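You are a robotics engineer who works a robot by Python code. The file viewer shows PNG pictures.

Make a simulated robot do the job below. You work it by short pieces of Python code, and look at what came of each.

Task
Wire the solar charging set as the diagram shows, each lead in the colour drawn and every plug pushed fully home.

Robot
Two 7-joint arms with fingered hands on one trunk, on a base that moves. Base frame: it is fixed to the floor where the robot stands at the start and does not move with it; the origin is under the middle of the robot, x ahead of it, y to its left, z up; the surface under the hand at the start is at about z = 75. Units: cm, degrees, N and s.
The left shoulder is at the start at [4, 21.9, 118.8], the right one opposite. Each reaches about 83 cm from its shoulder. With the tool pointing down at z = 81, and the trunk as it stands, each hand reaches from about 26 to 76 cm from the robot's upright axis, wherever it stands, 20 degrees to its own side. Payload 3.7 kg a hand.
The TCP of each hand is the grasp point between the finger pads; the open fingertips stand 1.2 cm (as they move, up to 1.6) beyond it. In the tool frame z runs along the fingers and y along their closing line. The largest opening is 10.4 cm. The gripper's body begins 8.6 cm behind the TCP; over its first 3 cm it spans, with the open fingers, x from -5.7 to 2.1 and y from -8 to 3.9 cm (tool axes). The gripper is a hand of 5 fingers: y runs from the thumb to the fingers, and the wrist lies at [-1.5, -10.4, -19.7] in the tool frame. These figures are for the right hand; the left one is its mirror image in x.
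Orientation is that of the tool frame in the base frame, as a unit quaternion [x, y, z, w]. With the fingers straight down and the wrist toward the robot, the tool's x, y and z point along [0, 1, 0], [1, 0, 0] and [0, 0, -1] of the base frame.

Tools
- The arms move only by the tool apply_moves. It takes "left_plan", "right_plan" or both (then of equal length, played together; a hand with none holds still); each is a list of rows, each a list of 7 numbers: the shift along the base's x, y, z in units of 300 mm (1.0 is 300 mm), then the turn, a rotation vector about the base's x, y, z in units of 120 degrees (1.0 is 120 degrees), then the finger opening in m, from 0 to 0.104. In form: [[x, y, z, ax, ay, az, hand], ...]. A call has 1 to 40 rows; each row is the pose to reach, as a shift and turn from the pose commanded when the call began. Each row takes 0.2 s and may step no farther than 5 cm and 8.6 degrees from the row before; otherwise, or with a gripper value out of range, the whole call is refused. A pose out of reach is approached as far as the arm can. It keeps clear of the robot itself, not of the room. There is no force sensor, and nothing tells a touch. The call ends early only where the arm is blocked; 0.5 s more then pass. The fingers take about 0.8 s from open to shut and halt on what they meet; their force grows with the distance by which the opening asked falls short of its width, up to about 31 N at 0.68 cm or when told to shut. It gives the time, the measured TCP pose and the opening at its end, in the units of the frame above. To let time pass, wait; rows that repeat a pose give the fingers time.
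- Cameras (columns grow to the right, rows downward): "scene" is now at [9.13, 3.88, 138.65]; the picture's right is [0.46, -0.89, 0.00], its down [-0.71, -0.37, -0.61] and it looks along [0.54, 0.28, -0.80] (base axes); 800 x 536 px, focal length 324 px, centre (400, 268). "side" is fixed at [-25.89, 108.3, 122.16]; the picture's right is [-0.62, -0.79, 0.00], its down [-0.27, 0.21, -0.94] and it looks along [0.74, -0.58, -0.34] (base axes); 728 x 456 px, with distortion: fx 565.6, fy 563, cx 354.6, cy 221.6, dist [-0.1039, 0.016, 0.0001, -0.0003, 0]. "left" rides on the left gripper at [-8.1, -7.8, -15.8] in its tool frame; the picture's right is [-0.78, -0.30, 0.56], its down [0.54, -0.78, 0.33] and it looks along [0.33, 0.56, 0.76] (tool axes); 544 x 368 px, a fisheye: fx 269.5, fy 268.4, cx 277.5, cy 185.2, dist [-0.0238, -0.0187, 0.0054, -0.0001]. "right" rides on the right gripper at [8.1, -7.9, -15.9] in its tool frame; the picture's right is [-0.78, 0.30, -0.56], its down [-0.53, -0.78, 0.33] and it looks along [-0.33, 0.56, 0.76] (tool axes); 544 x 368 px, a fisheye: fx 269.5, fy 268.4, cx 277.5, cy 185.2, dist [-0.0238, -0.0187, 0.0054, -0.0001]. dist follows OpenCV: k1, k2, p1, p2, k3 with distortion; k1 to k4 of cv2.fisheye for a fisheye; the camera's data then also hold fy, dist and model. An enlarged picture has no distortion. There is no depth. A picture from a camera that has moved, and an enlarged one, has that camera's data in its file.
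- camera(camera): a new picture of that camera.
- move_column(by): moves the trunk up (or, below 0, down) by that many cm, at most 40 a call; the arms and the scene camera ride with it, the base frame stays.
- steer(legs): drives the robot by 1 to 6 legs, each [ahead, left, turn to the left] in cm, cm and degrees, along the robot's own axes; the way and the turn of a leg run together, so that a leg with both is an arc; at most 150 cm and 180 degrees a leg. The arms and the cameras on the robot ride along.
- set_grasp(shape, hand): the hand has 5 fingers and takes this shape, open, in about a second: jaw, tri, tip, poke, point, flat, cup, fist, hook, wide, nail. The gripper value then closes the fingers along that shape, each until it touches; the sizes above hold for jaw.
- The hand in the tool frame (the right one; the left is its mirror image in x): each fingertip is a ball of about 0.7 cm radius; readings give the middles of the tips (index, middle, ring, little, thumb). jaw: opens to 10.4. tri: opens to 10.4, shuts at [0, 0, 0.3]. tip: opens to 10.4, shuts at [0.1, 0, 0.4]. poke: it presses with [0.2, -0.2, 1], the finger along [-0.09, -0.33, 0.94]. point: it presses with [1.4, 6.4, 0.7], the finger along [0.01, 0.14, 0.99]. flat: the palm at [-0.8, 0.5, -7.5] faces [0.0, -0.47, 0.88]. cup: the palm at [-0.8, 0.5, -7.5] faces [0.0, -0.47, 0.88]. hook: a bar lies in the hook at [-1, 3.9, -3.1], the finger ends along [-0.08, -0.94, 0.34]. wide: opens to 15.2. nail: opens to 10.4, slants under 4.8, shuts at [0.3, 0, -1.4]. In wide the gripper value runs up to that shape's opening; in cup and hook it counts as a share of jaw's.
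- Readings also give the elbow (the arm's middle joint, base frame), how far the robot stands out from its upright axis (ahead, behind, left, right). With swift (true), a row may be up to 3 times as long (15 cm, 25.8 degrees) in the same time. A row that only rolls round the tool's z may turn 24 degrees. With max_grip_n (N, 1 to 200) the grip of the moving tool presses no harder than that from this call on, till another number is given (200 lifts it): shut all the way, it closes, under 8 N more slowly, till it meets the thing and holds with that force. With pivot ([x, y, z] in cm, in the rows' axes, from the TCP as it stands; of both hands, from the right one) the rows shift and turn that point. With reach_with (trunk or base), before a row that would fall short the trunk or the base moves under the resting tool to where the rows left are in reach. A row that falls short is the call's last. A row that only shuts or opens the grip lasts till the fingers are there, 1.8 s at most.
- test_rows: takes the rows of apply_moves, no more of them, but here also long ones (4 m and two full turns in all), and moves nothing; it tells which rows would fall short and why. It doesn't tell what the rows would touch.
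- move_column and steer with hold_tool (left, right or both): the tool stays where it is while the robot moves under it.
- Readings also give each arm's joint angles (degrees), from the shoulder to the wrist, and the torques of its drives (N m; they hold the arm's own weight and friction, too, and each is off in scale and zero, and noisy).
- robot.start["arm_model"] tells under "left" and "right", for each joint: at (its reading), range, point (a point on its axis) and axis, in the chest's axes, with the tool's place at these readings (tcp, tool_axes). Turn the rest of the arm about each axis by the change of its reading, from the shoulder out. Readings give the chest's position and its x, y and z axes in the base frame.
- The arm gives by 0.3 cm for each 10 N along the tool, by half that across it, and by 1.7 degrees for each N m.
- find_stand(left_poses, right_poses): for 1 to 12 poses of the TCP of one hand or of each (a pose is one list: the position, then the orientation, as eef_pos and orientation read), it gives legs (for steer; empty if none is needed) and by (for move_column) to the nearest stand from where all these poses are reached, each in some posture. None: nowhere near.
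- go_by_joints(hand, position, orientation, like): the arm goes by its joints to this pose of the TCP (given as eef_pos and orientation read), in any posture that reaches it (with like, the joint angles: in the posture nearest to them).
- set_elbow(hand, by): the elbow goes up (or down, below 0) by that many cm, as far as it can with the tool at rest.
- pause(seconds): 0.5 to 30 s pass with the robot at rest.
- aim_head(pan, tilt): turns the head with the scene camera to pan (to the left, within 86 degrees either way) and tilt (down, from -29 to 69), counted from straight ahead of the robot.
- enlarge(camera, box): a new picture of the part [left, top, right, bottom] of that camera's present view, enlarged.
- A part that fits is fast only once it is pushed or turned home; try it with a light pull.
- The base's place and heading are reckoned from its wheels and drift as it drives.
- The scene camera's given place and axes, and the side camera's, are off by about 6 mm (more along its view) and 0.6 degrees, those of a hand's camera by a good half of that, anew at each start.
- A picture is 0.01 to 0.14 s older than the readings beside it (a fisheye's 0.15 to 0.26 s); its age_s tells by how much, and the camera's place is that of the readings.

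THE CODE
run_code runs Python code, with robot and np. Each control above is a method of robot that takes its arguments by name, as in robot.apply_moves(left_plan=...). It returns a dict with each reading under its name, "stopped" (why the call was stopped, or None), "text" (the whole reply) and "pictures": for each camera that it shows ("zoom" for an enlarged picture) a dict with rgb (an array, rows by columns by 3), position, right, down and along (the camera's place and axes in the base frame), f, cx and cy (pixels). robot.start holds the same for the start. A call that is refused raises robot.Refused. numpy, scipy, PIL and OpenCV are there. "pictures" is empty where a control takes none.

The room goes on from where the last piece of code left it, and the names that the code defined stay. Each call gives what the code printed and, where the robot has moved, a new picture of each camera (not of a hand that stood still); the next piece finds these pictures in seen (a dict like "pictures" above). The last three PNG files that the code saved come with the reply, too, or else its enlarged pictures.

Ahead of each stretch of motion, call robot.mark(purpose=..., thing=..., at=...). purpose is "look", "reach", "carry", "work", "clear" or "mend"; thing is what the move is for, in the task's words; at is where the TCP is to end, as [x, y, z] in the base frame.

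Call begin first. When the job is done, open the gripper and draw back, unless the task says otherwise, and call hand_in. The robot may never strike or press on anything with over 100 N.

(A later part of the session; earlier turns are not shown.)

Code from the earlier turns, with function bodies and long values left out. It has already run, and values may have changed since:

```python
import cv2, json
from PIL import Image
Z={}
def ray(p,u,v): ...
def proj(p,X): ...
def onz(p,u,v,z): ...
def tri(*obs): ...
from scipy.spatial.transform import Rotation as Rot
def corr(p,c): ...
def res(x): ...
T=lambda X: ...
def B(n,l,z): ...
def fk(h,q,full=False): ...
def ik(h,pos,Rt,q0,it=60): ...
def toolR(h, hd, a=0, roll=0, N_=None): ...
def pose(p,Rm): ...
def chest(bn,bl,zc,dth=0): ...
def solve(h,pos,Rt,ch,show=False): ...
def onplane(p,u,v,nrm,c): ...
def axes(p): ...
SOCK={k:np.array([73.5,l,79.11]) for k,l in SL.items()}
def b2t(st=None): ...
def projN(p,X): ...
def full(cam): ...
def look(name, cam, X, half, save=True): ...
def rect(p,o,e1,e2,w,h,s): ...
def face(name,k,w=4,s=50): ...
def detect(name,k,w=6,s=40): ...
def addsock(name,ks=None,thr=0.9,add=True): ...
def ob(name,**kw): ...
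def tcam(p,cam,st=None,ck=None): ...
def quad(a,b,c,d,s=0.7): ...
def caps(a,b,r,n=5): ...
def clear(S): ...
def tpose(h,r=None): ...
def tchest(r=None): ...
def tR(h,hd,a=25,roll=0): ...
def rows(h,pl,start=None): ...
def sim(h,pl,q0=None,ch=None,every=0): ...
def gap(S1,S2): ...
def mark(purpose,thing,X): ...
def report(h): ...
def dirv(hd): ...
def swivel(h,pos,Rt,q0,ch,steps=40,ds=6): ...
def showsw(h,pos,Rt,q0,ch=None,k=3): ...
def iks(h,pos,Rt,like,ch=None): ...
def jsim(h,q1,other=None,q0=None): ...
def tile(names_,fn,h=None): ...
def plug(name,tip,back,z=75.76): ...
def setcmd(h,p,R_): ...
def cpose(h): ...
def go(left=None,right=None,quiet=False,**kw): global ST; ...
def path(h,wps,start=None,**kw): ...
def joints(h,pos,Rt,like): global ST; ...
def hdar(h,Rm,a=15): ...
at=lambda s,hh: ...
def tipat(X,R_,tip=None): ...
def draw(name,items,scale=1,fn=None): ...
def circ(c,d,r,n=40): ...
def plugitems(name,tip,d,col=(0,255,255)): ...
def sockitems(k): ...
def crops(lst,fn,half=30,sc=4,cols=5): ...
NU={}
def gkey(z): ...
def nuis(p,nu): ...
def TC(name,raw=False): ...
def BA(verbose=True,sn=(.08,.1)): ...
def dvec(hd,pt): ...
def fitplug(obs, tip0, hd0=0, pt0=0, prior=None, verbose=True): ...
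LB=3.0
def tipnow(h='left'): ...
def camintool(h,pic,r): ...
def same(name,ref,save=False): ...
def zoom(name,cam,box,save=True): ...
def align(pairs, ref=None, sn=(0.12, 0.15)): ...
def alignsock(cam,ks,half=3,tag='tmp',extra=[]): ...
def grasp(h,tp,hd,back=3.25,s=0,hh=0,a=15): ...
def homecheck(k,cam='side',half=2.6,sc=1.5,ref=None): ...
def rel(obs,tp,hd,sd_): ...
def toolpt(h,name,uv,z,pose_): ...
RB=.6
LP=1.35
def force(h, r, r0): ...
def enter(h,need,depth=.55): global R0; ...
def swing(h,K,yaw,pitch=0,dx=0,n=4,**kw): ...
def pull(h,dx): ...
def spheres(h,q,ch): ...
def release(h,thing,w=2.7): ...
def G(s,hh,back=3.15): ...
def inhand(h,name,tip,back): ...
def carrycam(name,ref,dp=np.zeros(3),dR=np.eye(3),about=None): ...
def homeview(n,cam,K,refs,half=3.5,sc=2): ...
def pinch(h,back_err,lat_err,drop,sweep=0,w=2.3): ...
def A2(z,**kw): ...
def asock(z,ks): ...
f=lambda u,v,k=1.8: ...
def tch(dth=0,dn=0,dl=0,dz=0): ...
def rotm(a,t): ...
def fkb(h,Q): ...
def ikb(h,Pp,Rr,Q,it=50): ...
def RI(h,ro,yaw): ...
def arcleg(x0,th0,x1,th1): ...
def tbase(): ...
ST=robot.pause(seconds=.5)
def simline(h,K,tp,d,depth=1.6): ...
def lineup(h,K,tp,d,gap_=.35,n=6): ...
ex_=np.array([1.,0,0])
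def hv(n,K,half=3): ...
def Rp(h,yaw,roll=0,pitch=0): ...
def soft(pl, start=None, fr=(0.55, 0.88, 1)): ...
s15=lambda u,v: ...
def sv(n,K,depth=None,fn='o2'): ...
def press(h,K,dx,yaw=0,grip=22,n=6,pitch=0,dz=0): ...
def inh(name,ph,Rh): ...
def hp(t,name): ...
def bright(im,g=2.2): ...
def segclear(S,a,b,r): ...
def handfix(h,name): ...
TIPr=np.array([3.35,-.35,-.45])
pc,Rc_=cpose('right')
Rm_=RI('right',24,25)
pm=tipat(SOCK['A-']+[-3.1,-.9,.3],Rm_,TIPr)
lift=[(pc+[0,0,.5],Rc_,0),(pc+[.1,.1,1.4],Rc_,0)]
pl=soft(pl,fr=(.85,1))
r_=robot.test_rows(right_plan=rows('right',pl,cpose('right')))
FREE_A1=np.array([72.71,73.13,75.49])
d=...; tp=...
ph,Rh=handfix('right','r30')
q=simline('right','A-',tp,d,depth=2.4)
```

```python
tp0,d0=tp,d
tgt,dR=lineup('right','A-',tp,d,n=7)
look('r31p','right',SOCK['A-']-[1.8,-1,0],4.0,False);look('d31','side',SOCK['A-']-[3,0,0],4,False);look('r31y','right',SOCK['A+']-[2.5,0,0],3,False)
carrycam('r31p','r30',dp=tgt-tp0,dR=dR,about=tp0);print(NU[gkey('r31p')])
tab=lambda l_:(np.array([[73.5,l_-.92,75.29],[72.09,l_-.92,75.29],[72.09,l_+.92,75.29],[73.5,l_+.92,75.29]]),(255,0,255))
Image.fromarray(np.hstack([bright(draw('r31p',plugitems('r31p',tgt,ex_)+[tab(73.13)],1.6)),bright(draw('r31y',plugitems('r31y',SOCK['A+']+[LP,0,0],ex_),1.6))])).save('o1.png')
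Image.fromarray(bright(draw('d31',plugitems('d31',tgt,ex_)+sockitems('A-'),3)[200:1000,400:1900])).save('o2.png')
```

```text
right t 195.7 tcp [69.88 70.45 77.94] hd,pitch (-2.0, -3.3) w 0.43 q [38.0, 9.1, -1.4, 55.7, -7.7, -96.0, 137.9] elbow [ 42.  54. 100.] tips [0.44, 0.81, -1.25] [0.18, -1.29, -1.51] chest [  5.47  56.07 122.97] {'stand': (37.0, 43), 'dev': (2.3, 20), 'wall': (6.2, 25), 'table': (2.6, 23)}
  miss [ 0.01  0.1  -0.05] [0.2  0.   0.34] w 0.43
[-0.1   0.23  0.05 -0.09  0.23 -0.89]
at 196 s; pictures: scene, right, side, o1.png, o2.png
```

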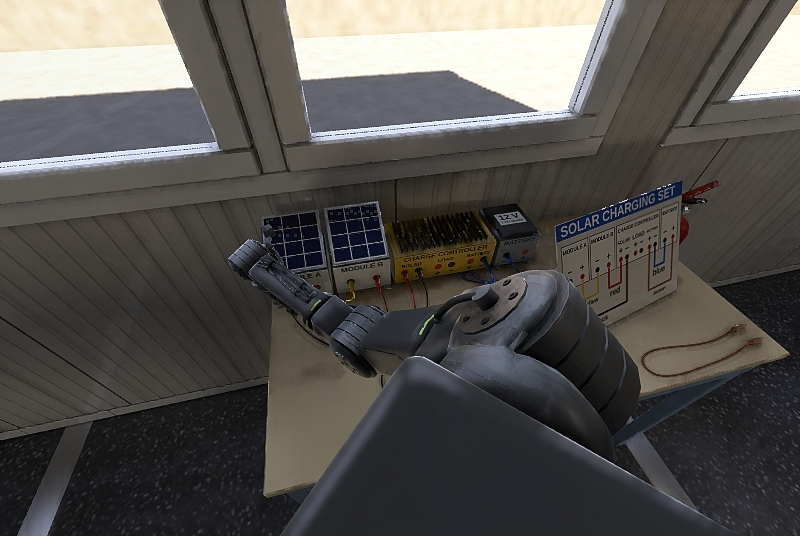

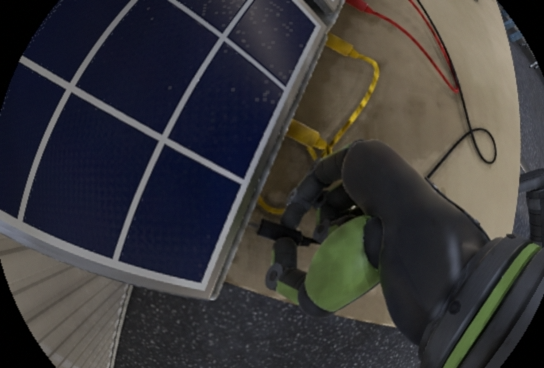

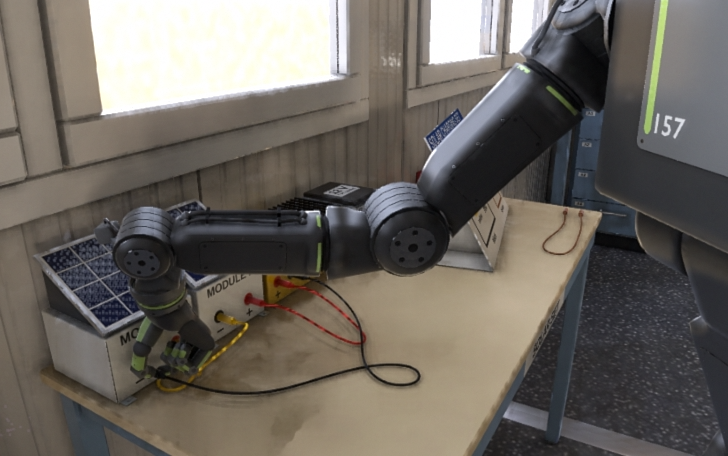

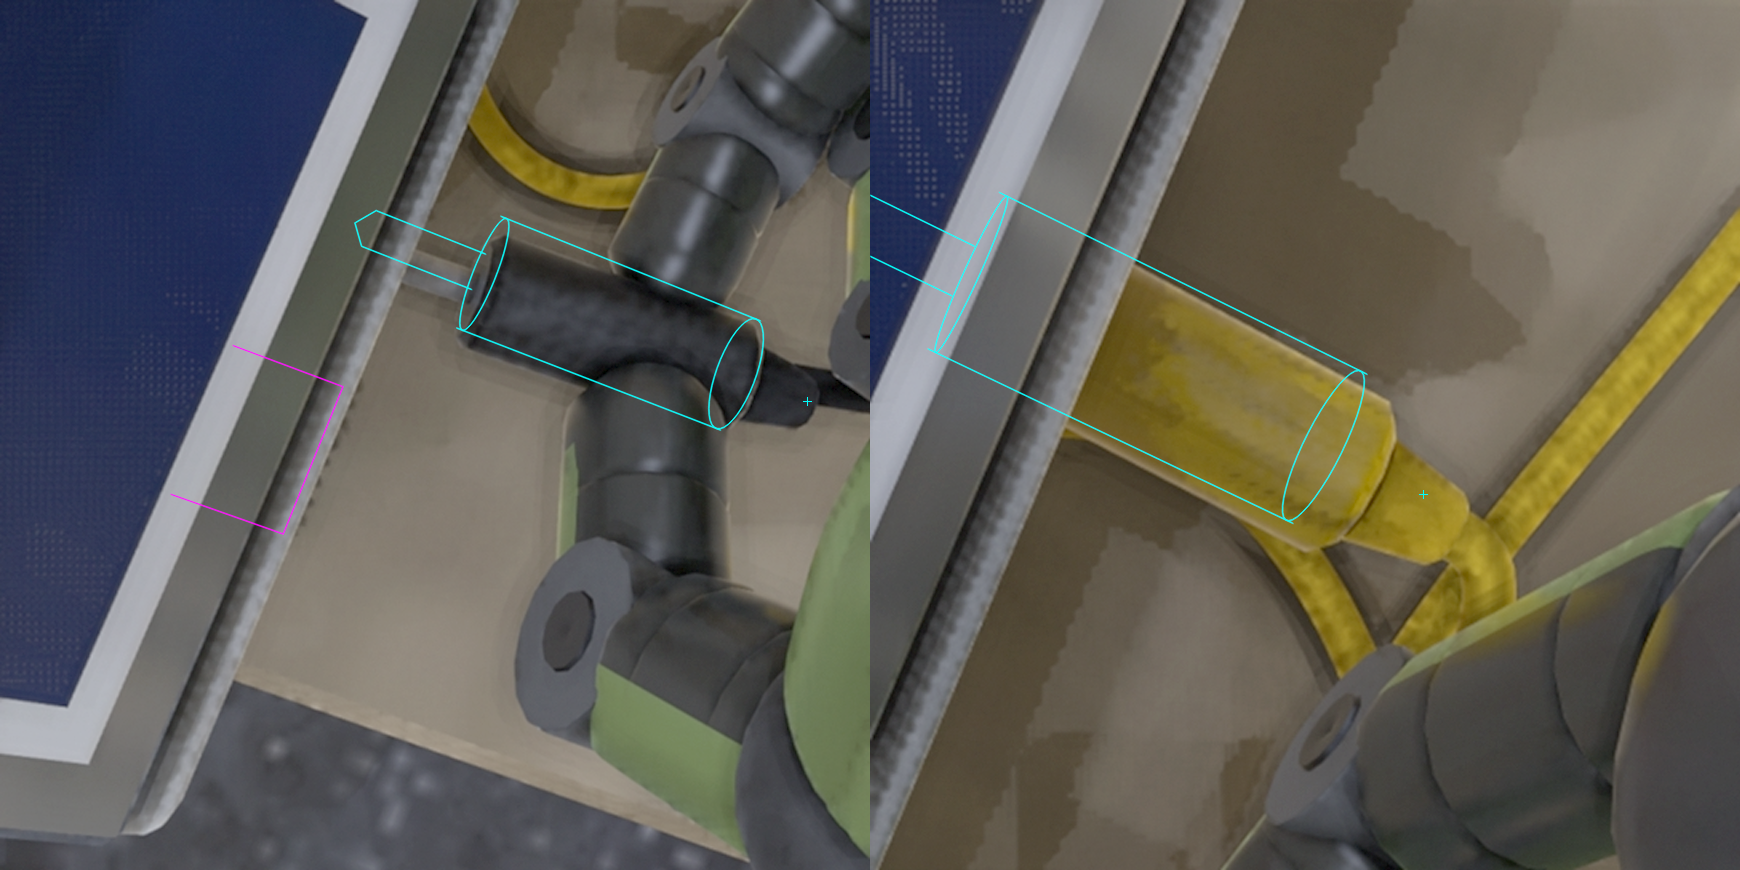

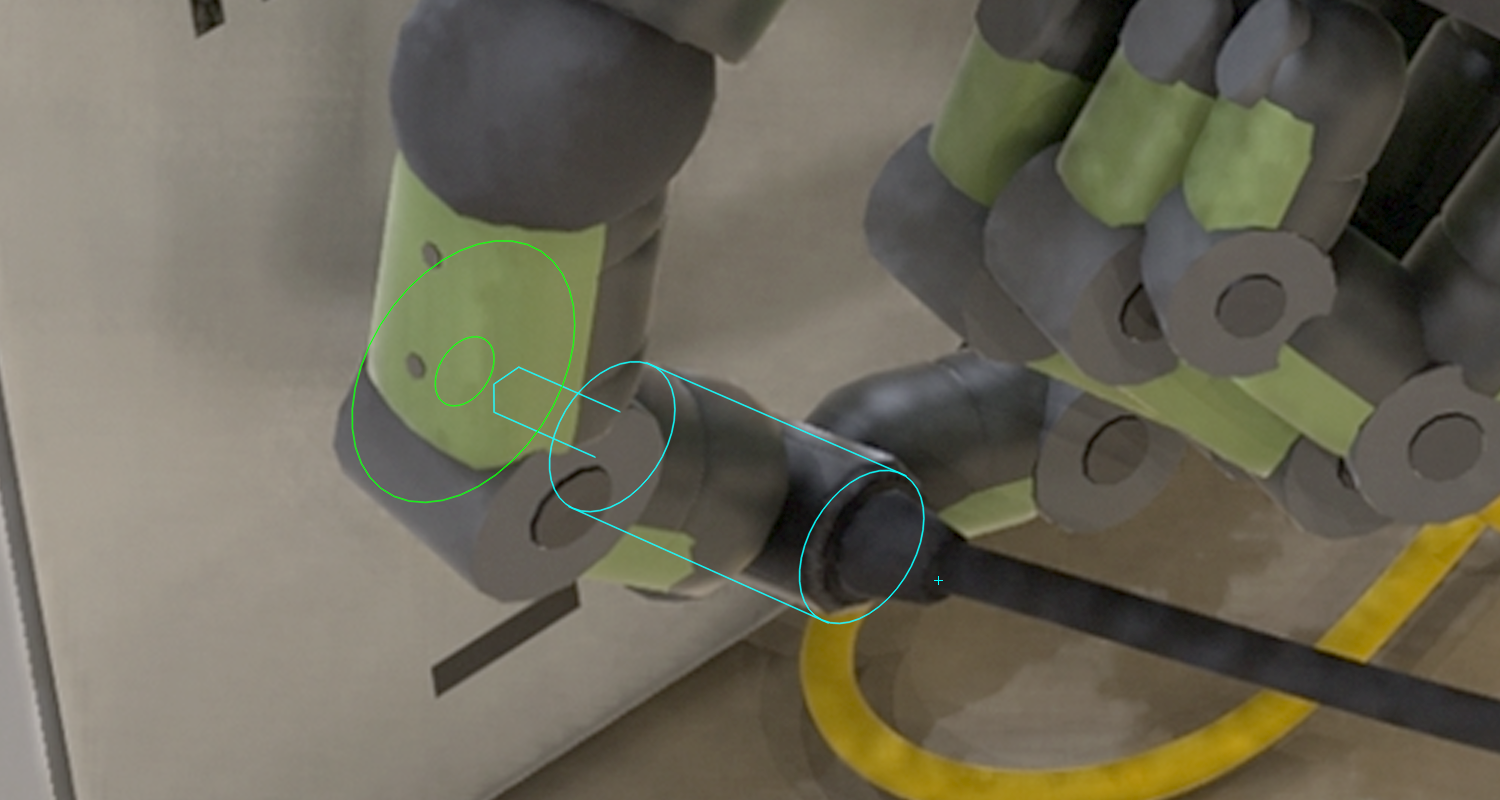

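```python
Image.fromarray(bright(draw('r30',plugitems('r30',SOCK['A+']+[LP,0,0],ex_)+[tab(60.5),tab(57.1),tab(73.13)],3)[0:700,900:1632])).save('o1.png')
zoom('r31f','right',[100,60,340,300],False)
Image.fromarray(cv2.resize(Z['r31f']['rgb'],None,fx=1.6,fy=1.6,interpolation=cv2.INTER_CUBIC)).save('t1.png')
a=Z['s2a']['rgb'];look('d31m','side',[79,68,88],8,False)
Image.fromarray(np.vstack([a[:300,:728],Z['d31m']['rgb']])).save('t2.png')
```

```text
at 196 s; pictures: o1.png, t1.png, t2.png
```

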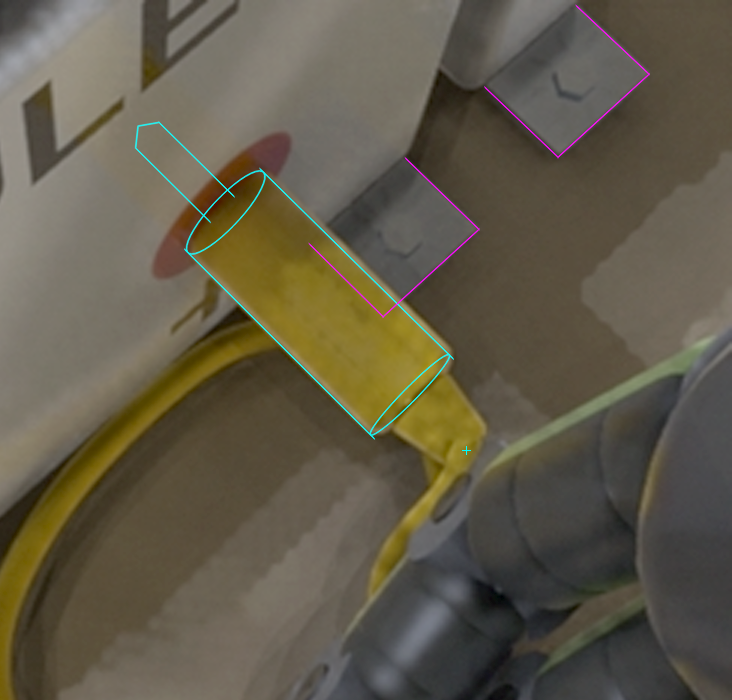

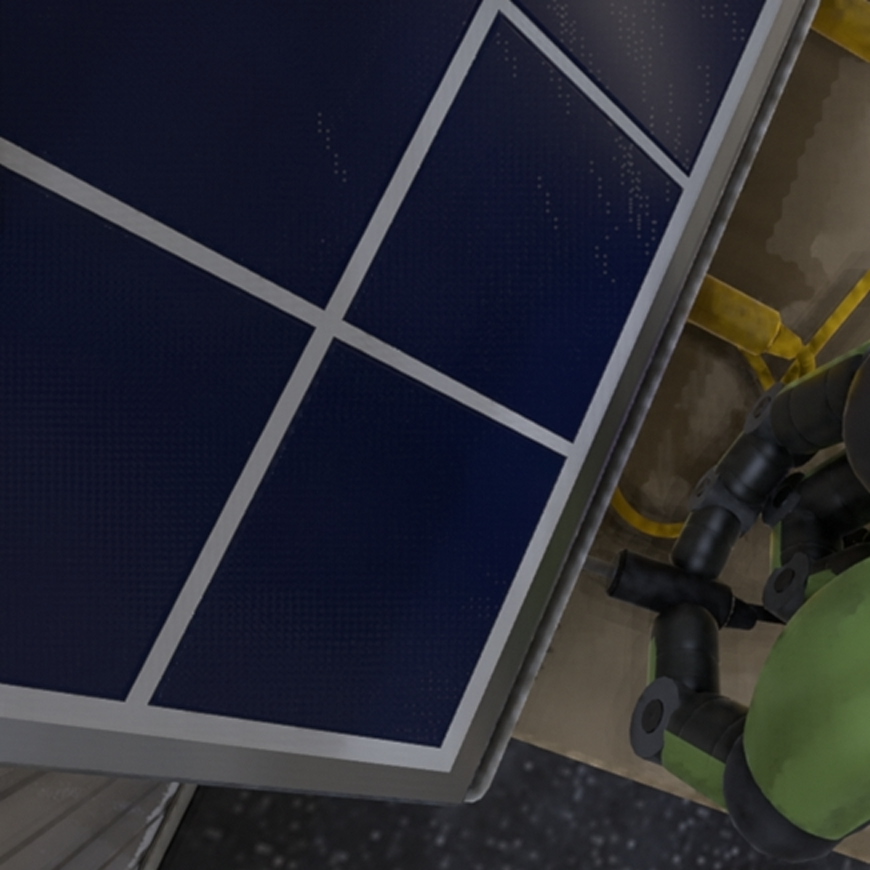

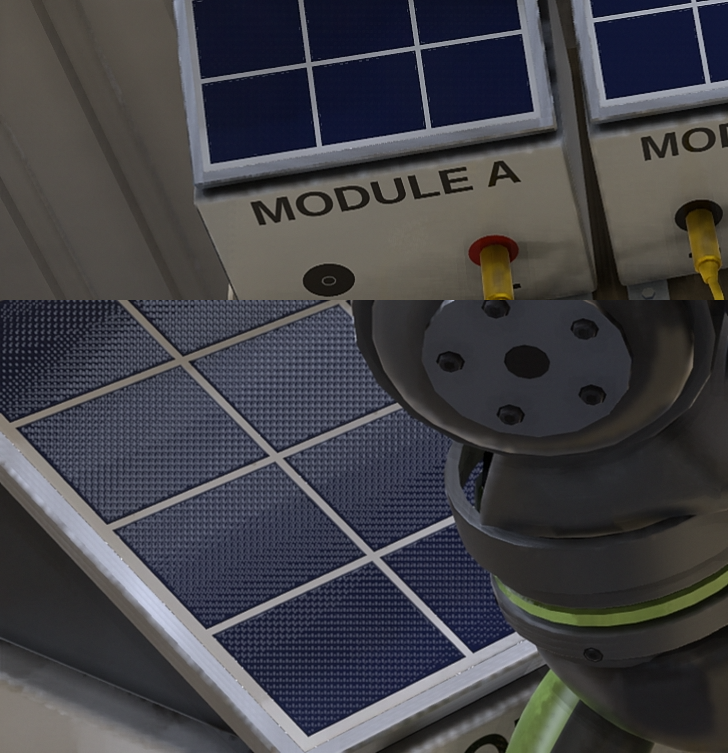

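```python
s16=lambda u,v:((u+.5)/1.6-.5,(v+.5)/1.6-.5)
prs=[]
for a,b,c_ in(((309.5,63),(374,257),(329.5,324)),((319.5,146),(468.5,354.5),(572,450)),((210,163),(309,435),(441,747)),((201.5,80),(213.5,333.5),(138,703))):
    X,e_=tri((TC('s2a'),*a),(TC('d31m'),*b));print(X,e_);prs.append(('r31f',X,np.array(s16(*c_))))
NU[gkey('r31p')]=np.zeros(6)
# rear edge of the yellow body: its two silhouette corners
o_=TC('r31y')['position'];bk=SOCK['A+']-[LB-.06,0,0];s_=np.cross(ex_,bk-o_);s_/=np.linalg.norm(s_)
print(projN(TC('r31y'),np.array([bk+RB*s_,bk-RB*s_]))*1.6)
c1,c2=np.array(s16(1388-870,401)),np.array(s16(1308-870,551))
pa=projN(TC('r31y'),bk+RB*s_)[0]
if np.linalg.norm(pa-c1)>np.linalg.norm(pa-c2):c1,c2=c2,c1
yl=[('r31y',bk+RB*s_,c1),('r31y',bk-RB*s_,c2)]
align(yl);align(prs);align(yl+yl+prs)
sd=lambda u,v:((u+400+.5)/3-.5,(v+200+.5)/3-.5)
tp,d=fitplug([('r31p','e',RB,*s16(508,235)),('r31p','e',RB,*s16(600,265)),('r31p','e',RB,*s16(748,318)),('r31p','e',RB,*s16(470,346)),('r31p','e',RB,*s16(575,384)),('r31p','pt',5.1,*s16(811,400)),('r31p','pt',1.35,*s16(482,289)),
  ('d31','e',RB,*sd(800,422)),('d31','e',RB,*sd(885,456)),('d31','e',RB,*sd(755,582)),('d31','e',RB,*sd(822,612)),('d31','pt',5.1,*sd(952,568)),('d31','pt',4.35,*sd(872,542))],tgt,3,0)
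ph,Rh=handfix('right','r31p');print(ph,cpose('right')[0],Rh.T@(tp-ph),Rh.T@d)
Image.fromarray(np.hstack([bright(draw('r31p',plugitems('r31p',tp,d)+[tab(73.13)],1.6)),bright(draw('r31y',plugitems('r31y',SOCK['A+']+[LP,0,0],ex_),1.6))])).save('o1.png')
Image.fromarray(bright(draw('d31',plugitems('d31',tp,d)+sockitems('A-'),3)[200:1000,400:1900])).save('o2.png')
```

```text
[77.64 68.99 87.9 ] [0.03, 0.03]
[74.53 69.02 86.14] [0.02, 0.02]
[74.47 73.33 86.21] [0.0, 0.0]
[77.56 73.29 87.93] [0.06, 0.06]
[[437.46 565.58]
 [513.59 417.25]]
align r31y [-0.04  0.07 -0.06  0.05  0.02  0.  ] res 0.013
align r31f [ 0.01  0.12 -0.02  0.2   0.06  0.17] res 0.058
align r31y [ 0.03  0.15  0.   -0.03  0.23  0.15] res 0.058
tip [73.2  70.43 79.15] hd,pitch [3.26 1.27] rscale 1.004 +- [0.03 0.02 0.09 0.43 1.41] maxres 0.9
[69.93 70.54 77.86] [69.87 70.35 77.98] [ 3.42 -0.62 -0.49] [ 0.97 -0.12  0.22]
at 196 s; pictures: o1.png, o2.png
```

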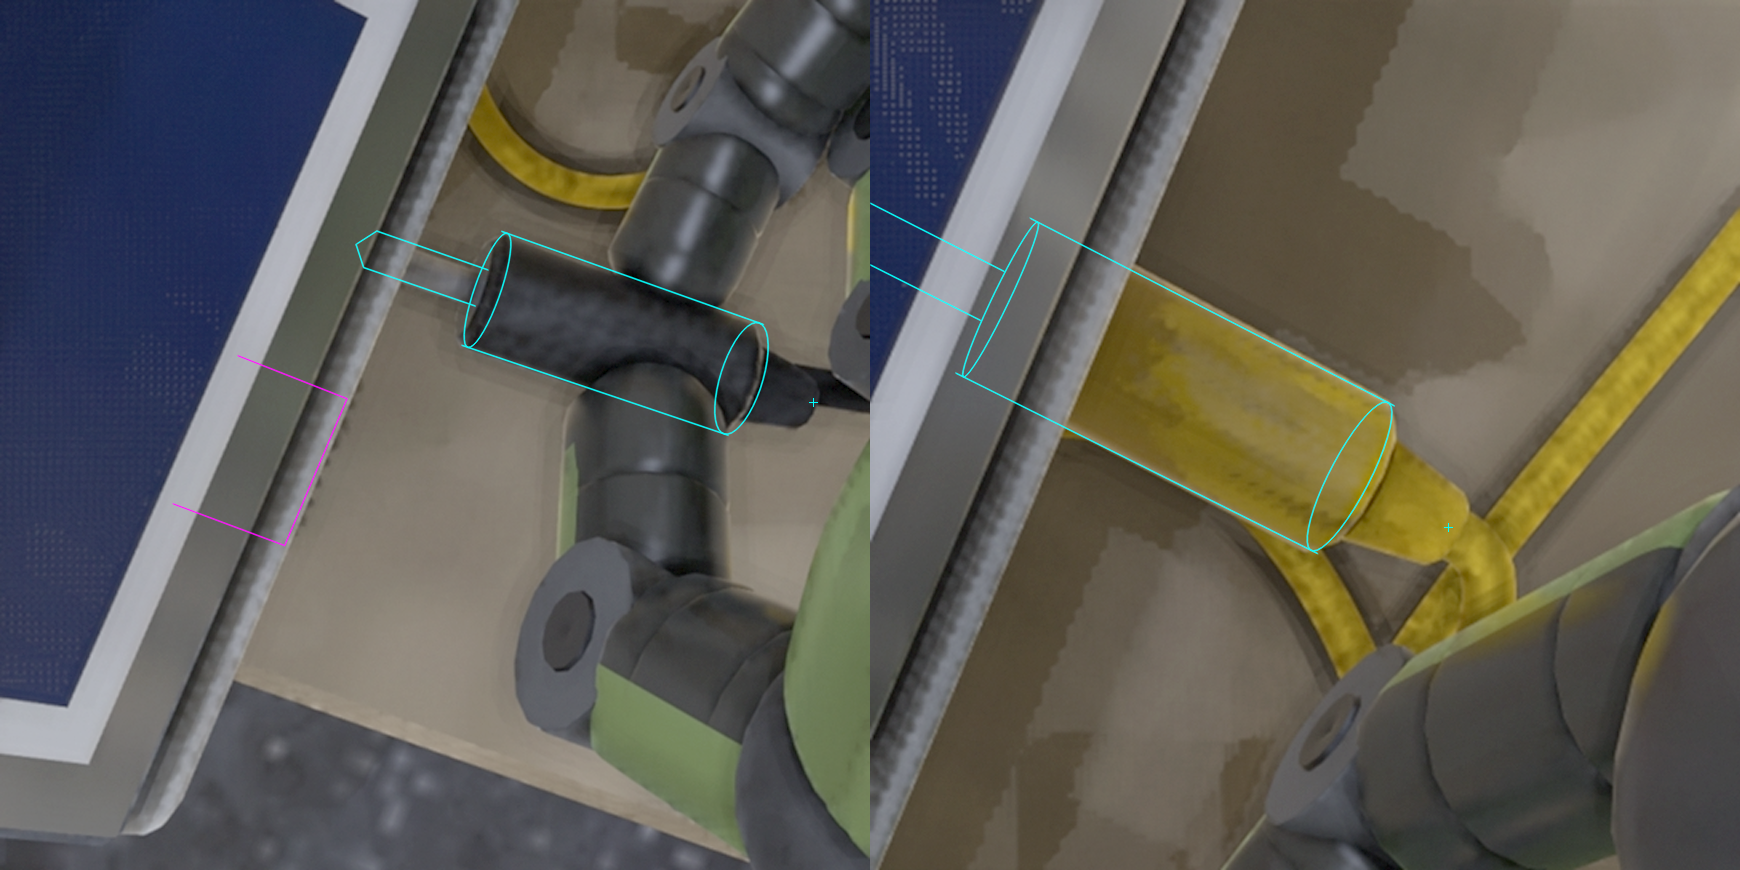

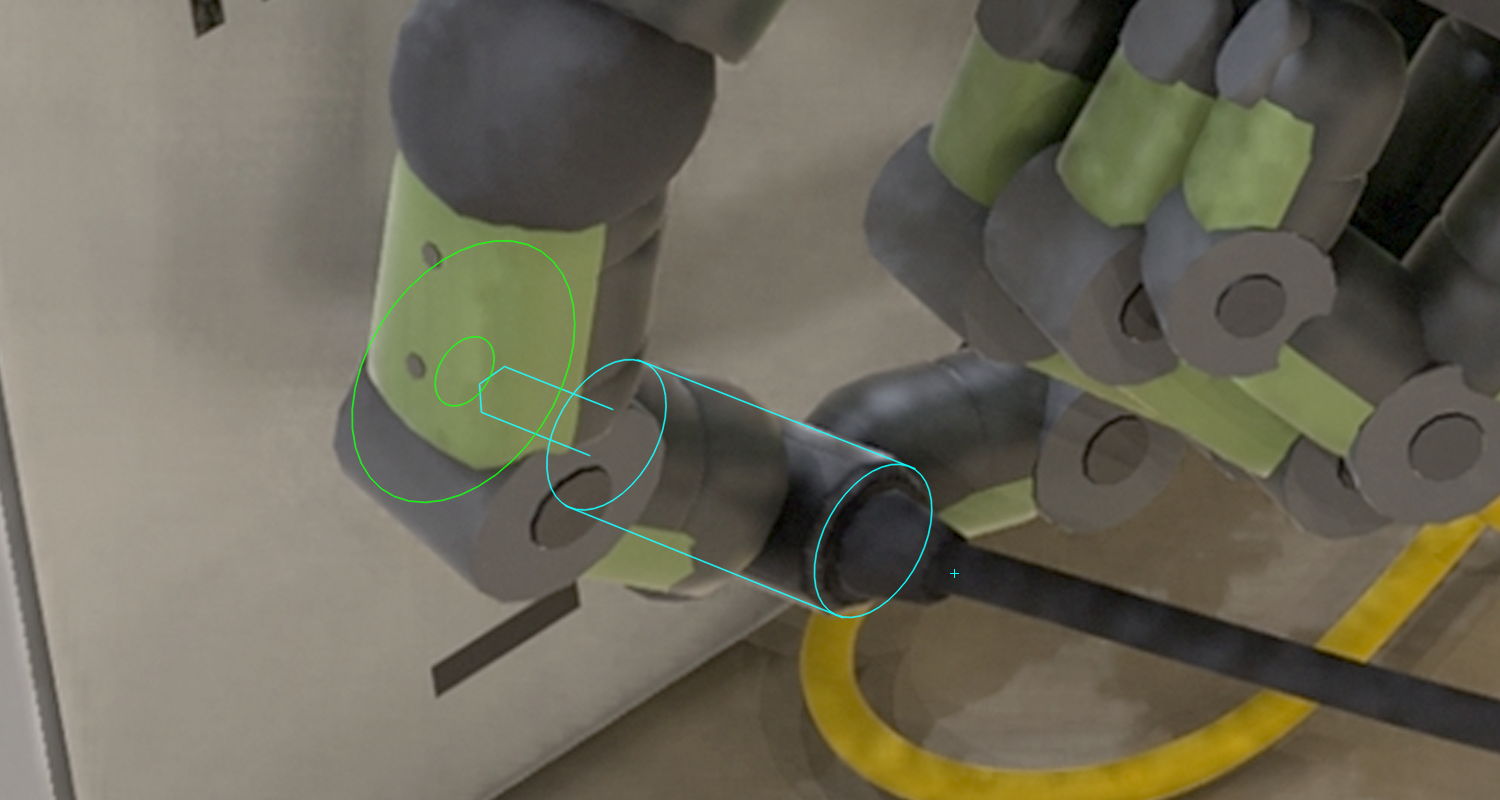

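```python
def enter2(h,K,tp,d,depth=.55):
    global R0
    R0=ST;pc,Rc_=cpose(h);ax=np.cross(d,[1,0,0]);need=SOCK[K]-tp;tot=need[0]+depth;pl=[]
    for t,u in((.05,.7),(.2,1),(.45,1),(.75,1),(1,1)):
        r_=Rot.from_rotvec(ax*u).as_matrix();pl.append((tp+[tot*t,need[1]*u,need[2]*u]+r_@(pc-tp),r_@Rc_,0))
    go(**{h:pl},quiet=True);F=force(h,ST,R0);print('force',F);return F
mark('work','black lead, second plug into module A -',cpose('right')[0]+[2.1,0,0])
F=enter2('right','A-',tp+[.02,0,0],d)
def sv(n,K,depth=None,fn='o2',half=4,sc=3):
    depth=LP if depth is None else depth
    look(n,'side',SOCK[K]-[3,0,0],half,False);im=draw(n,plugitems(n,SOCK[K]+[depth,0,0],ex_),sc)
    u,v=(projN(TC(n),SOCK[K]-[2,0,0])[0]*sc).astype(int);im=bright(im[max(v-300,0):v+300,max(u-500,0):u+500]);Image.fromarray(im).save(fn+'.png');return im
sv('d32','A-',.55);look('r32','right',SOCK['A-']-[1.8,0,0],4)
```

```text
miss [-0.14  0.12  0.09] [ 0.12  0.31 -0.01] w 0.44
force [ 5.1   0.25 -0.57]
at 197 s; pictures: scene, right, side, o2.png, r32.png
```

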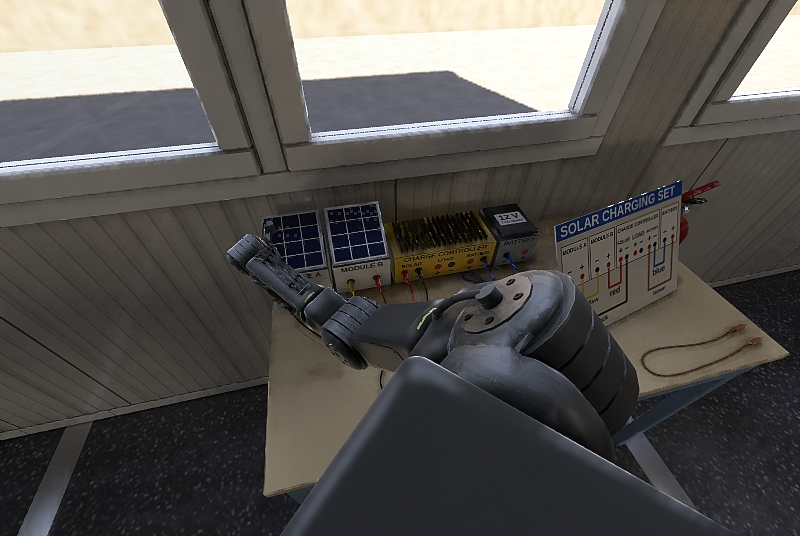

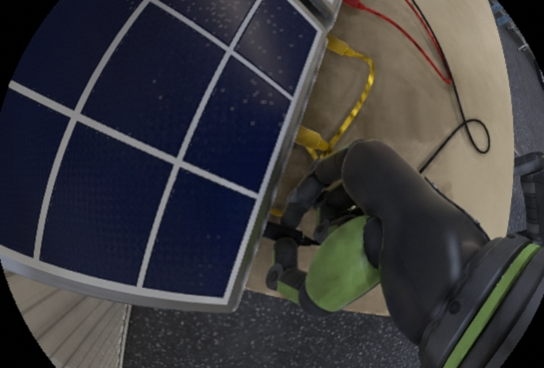

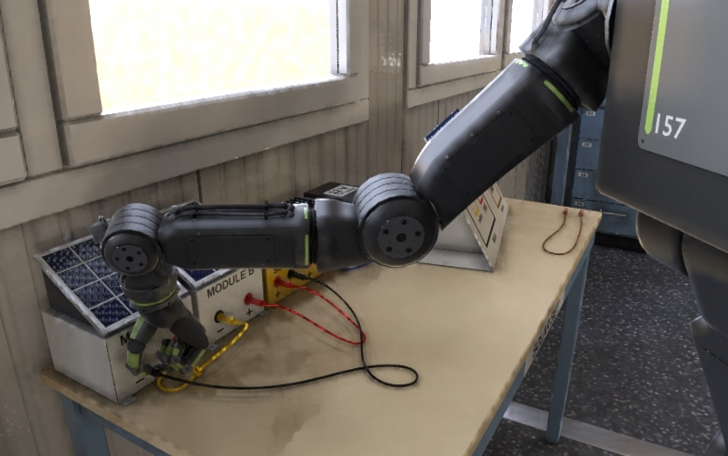

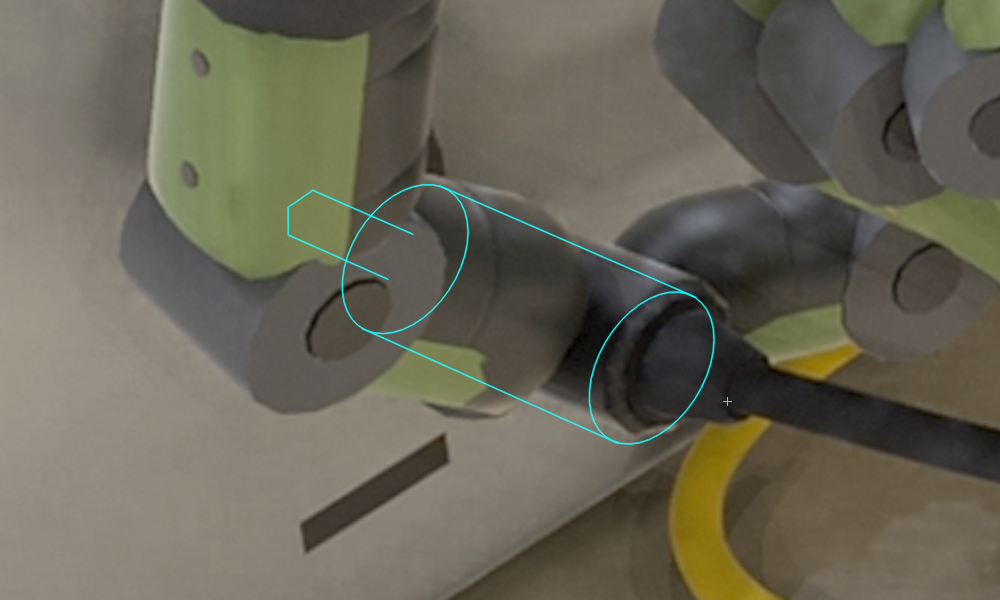

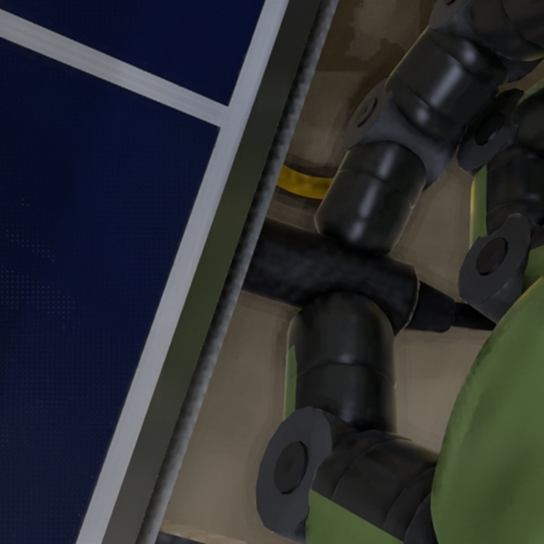

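```python
F=press('right','A-',1.45,yaw=-3.5,pitch=0,dz=0)
sv('d33','A-');look('r33','right',SOCK['A-']-[1.8,0,0],4);report('right')
```

```text
miss [-0.37  0.14 -0.03] [-0.08  0.42  0.06] w 0.34
force [12.3   0.25  0.66] [0.44, 0.81, -1.25] [0.05, -1.16, -1.44]
right t 198.6 tcp [71.77 70.67 77.99] hd,pitch (-9.0, -5.0) w 0.34 q [45.8, 8.9, 0.3, 42.1, -8.5, -92.9, 142.9] elbow [ 44.  56. 103.] tips [0.44, 0.81, -1.25] [0.05, -1.16, -1.44] chest [  5.25  55.93 122.99] {'stand': (38.4, 43), 'dev': (0.1, 20), 'wall': (3.9, 25), 'table': (2.8, 23)}
at 199 s; pictures: scene, right, side, o2.png, r33.png
```

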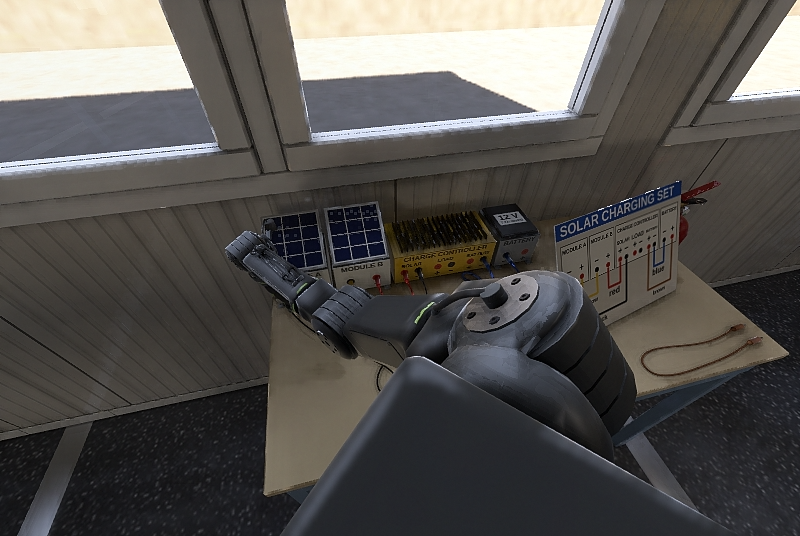

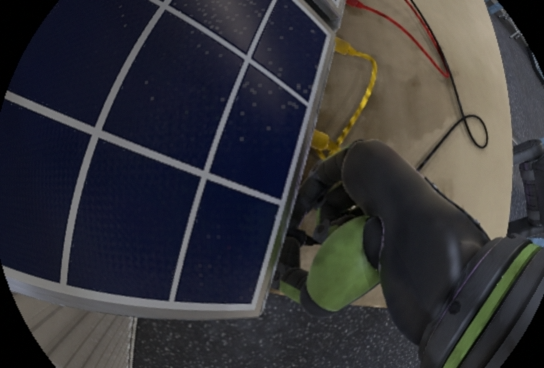

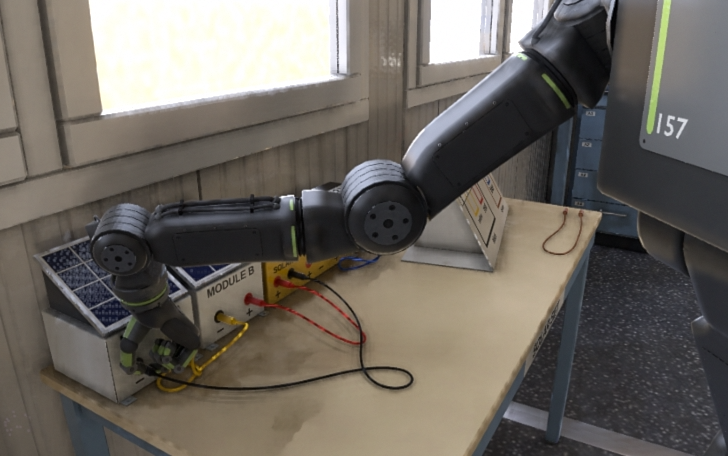

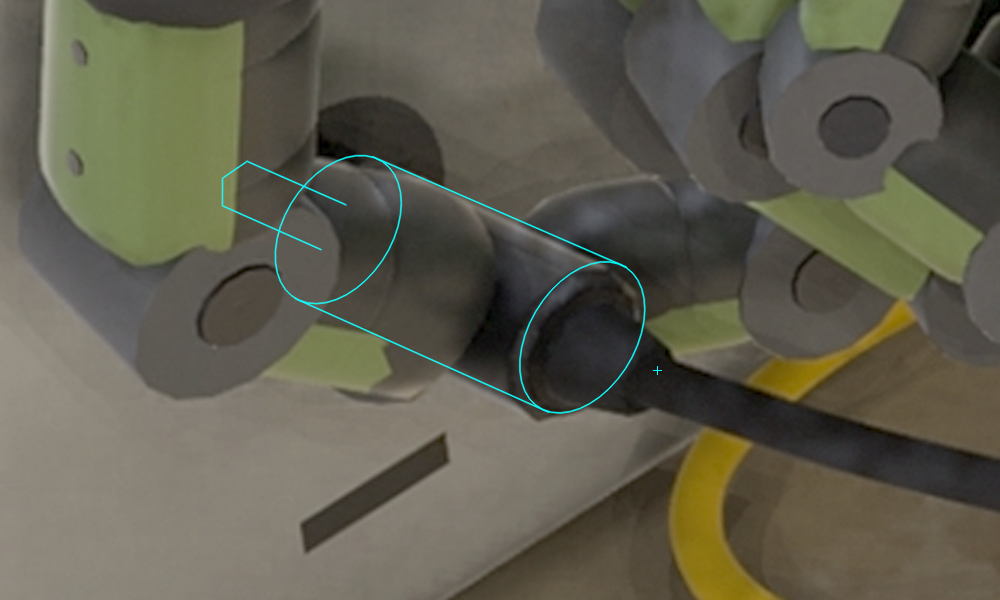

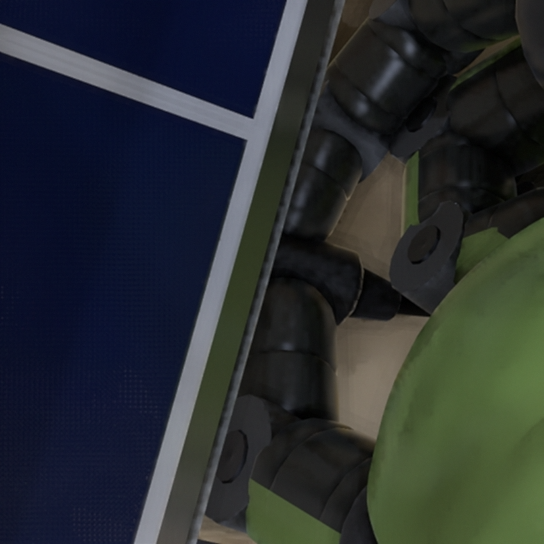

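```python
F=press('right','A-',.5,.6,24,n=4,pitch=-.4)
sv('d34','A-');
```

```text
miss [-0.88  0.24 -0.07] [-0.39  0.43  0.2 ] w 0.34
force [21.2   1.36 -2.34] [0.44, 0.81, -1.25] [0.05, -1.16, -1.44]
at 200 s; pictures: scene, side, o2.png
```

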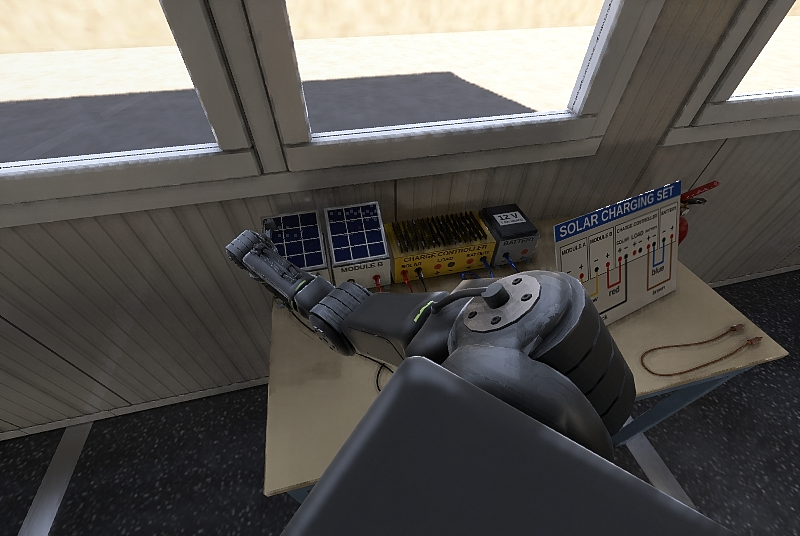

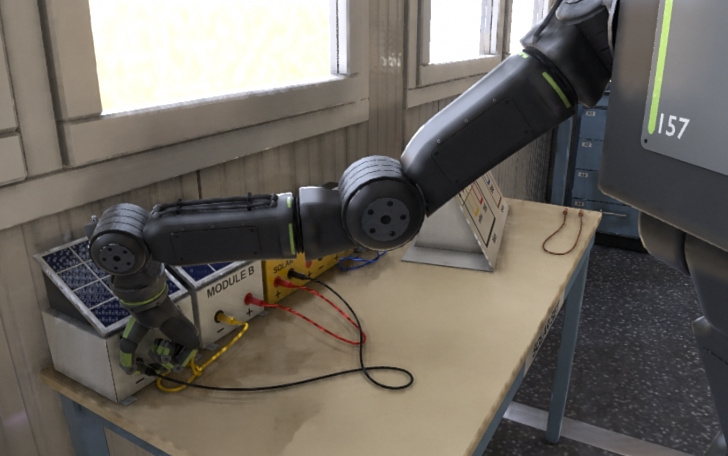

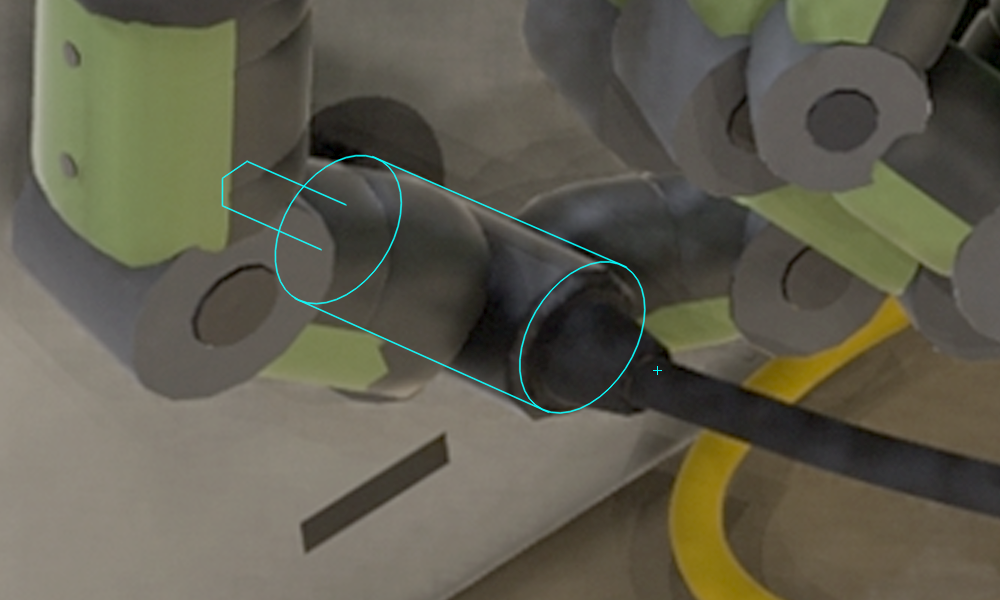

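```python
F=pull('right',1.3)
sv('d35','A-')
look('d35n','side',[38,-28,76],14);look('s35n','scene',[38,-27,76],18)
```

```text
miss [0.29 0.18 0.05] [-0.12  0.02  0.04] w 0.31
force [-4.68 -2.01  3.93]
at 200 s; pictures: scene, side, o2.png, d35n.png, s35n.png
```

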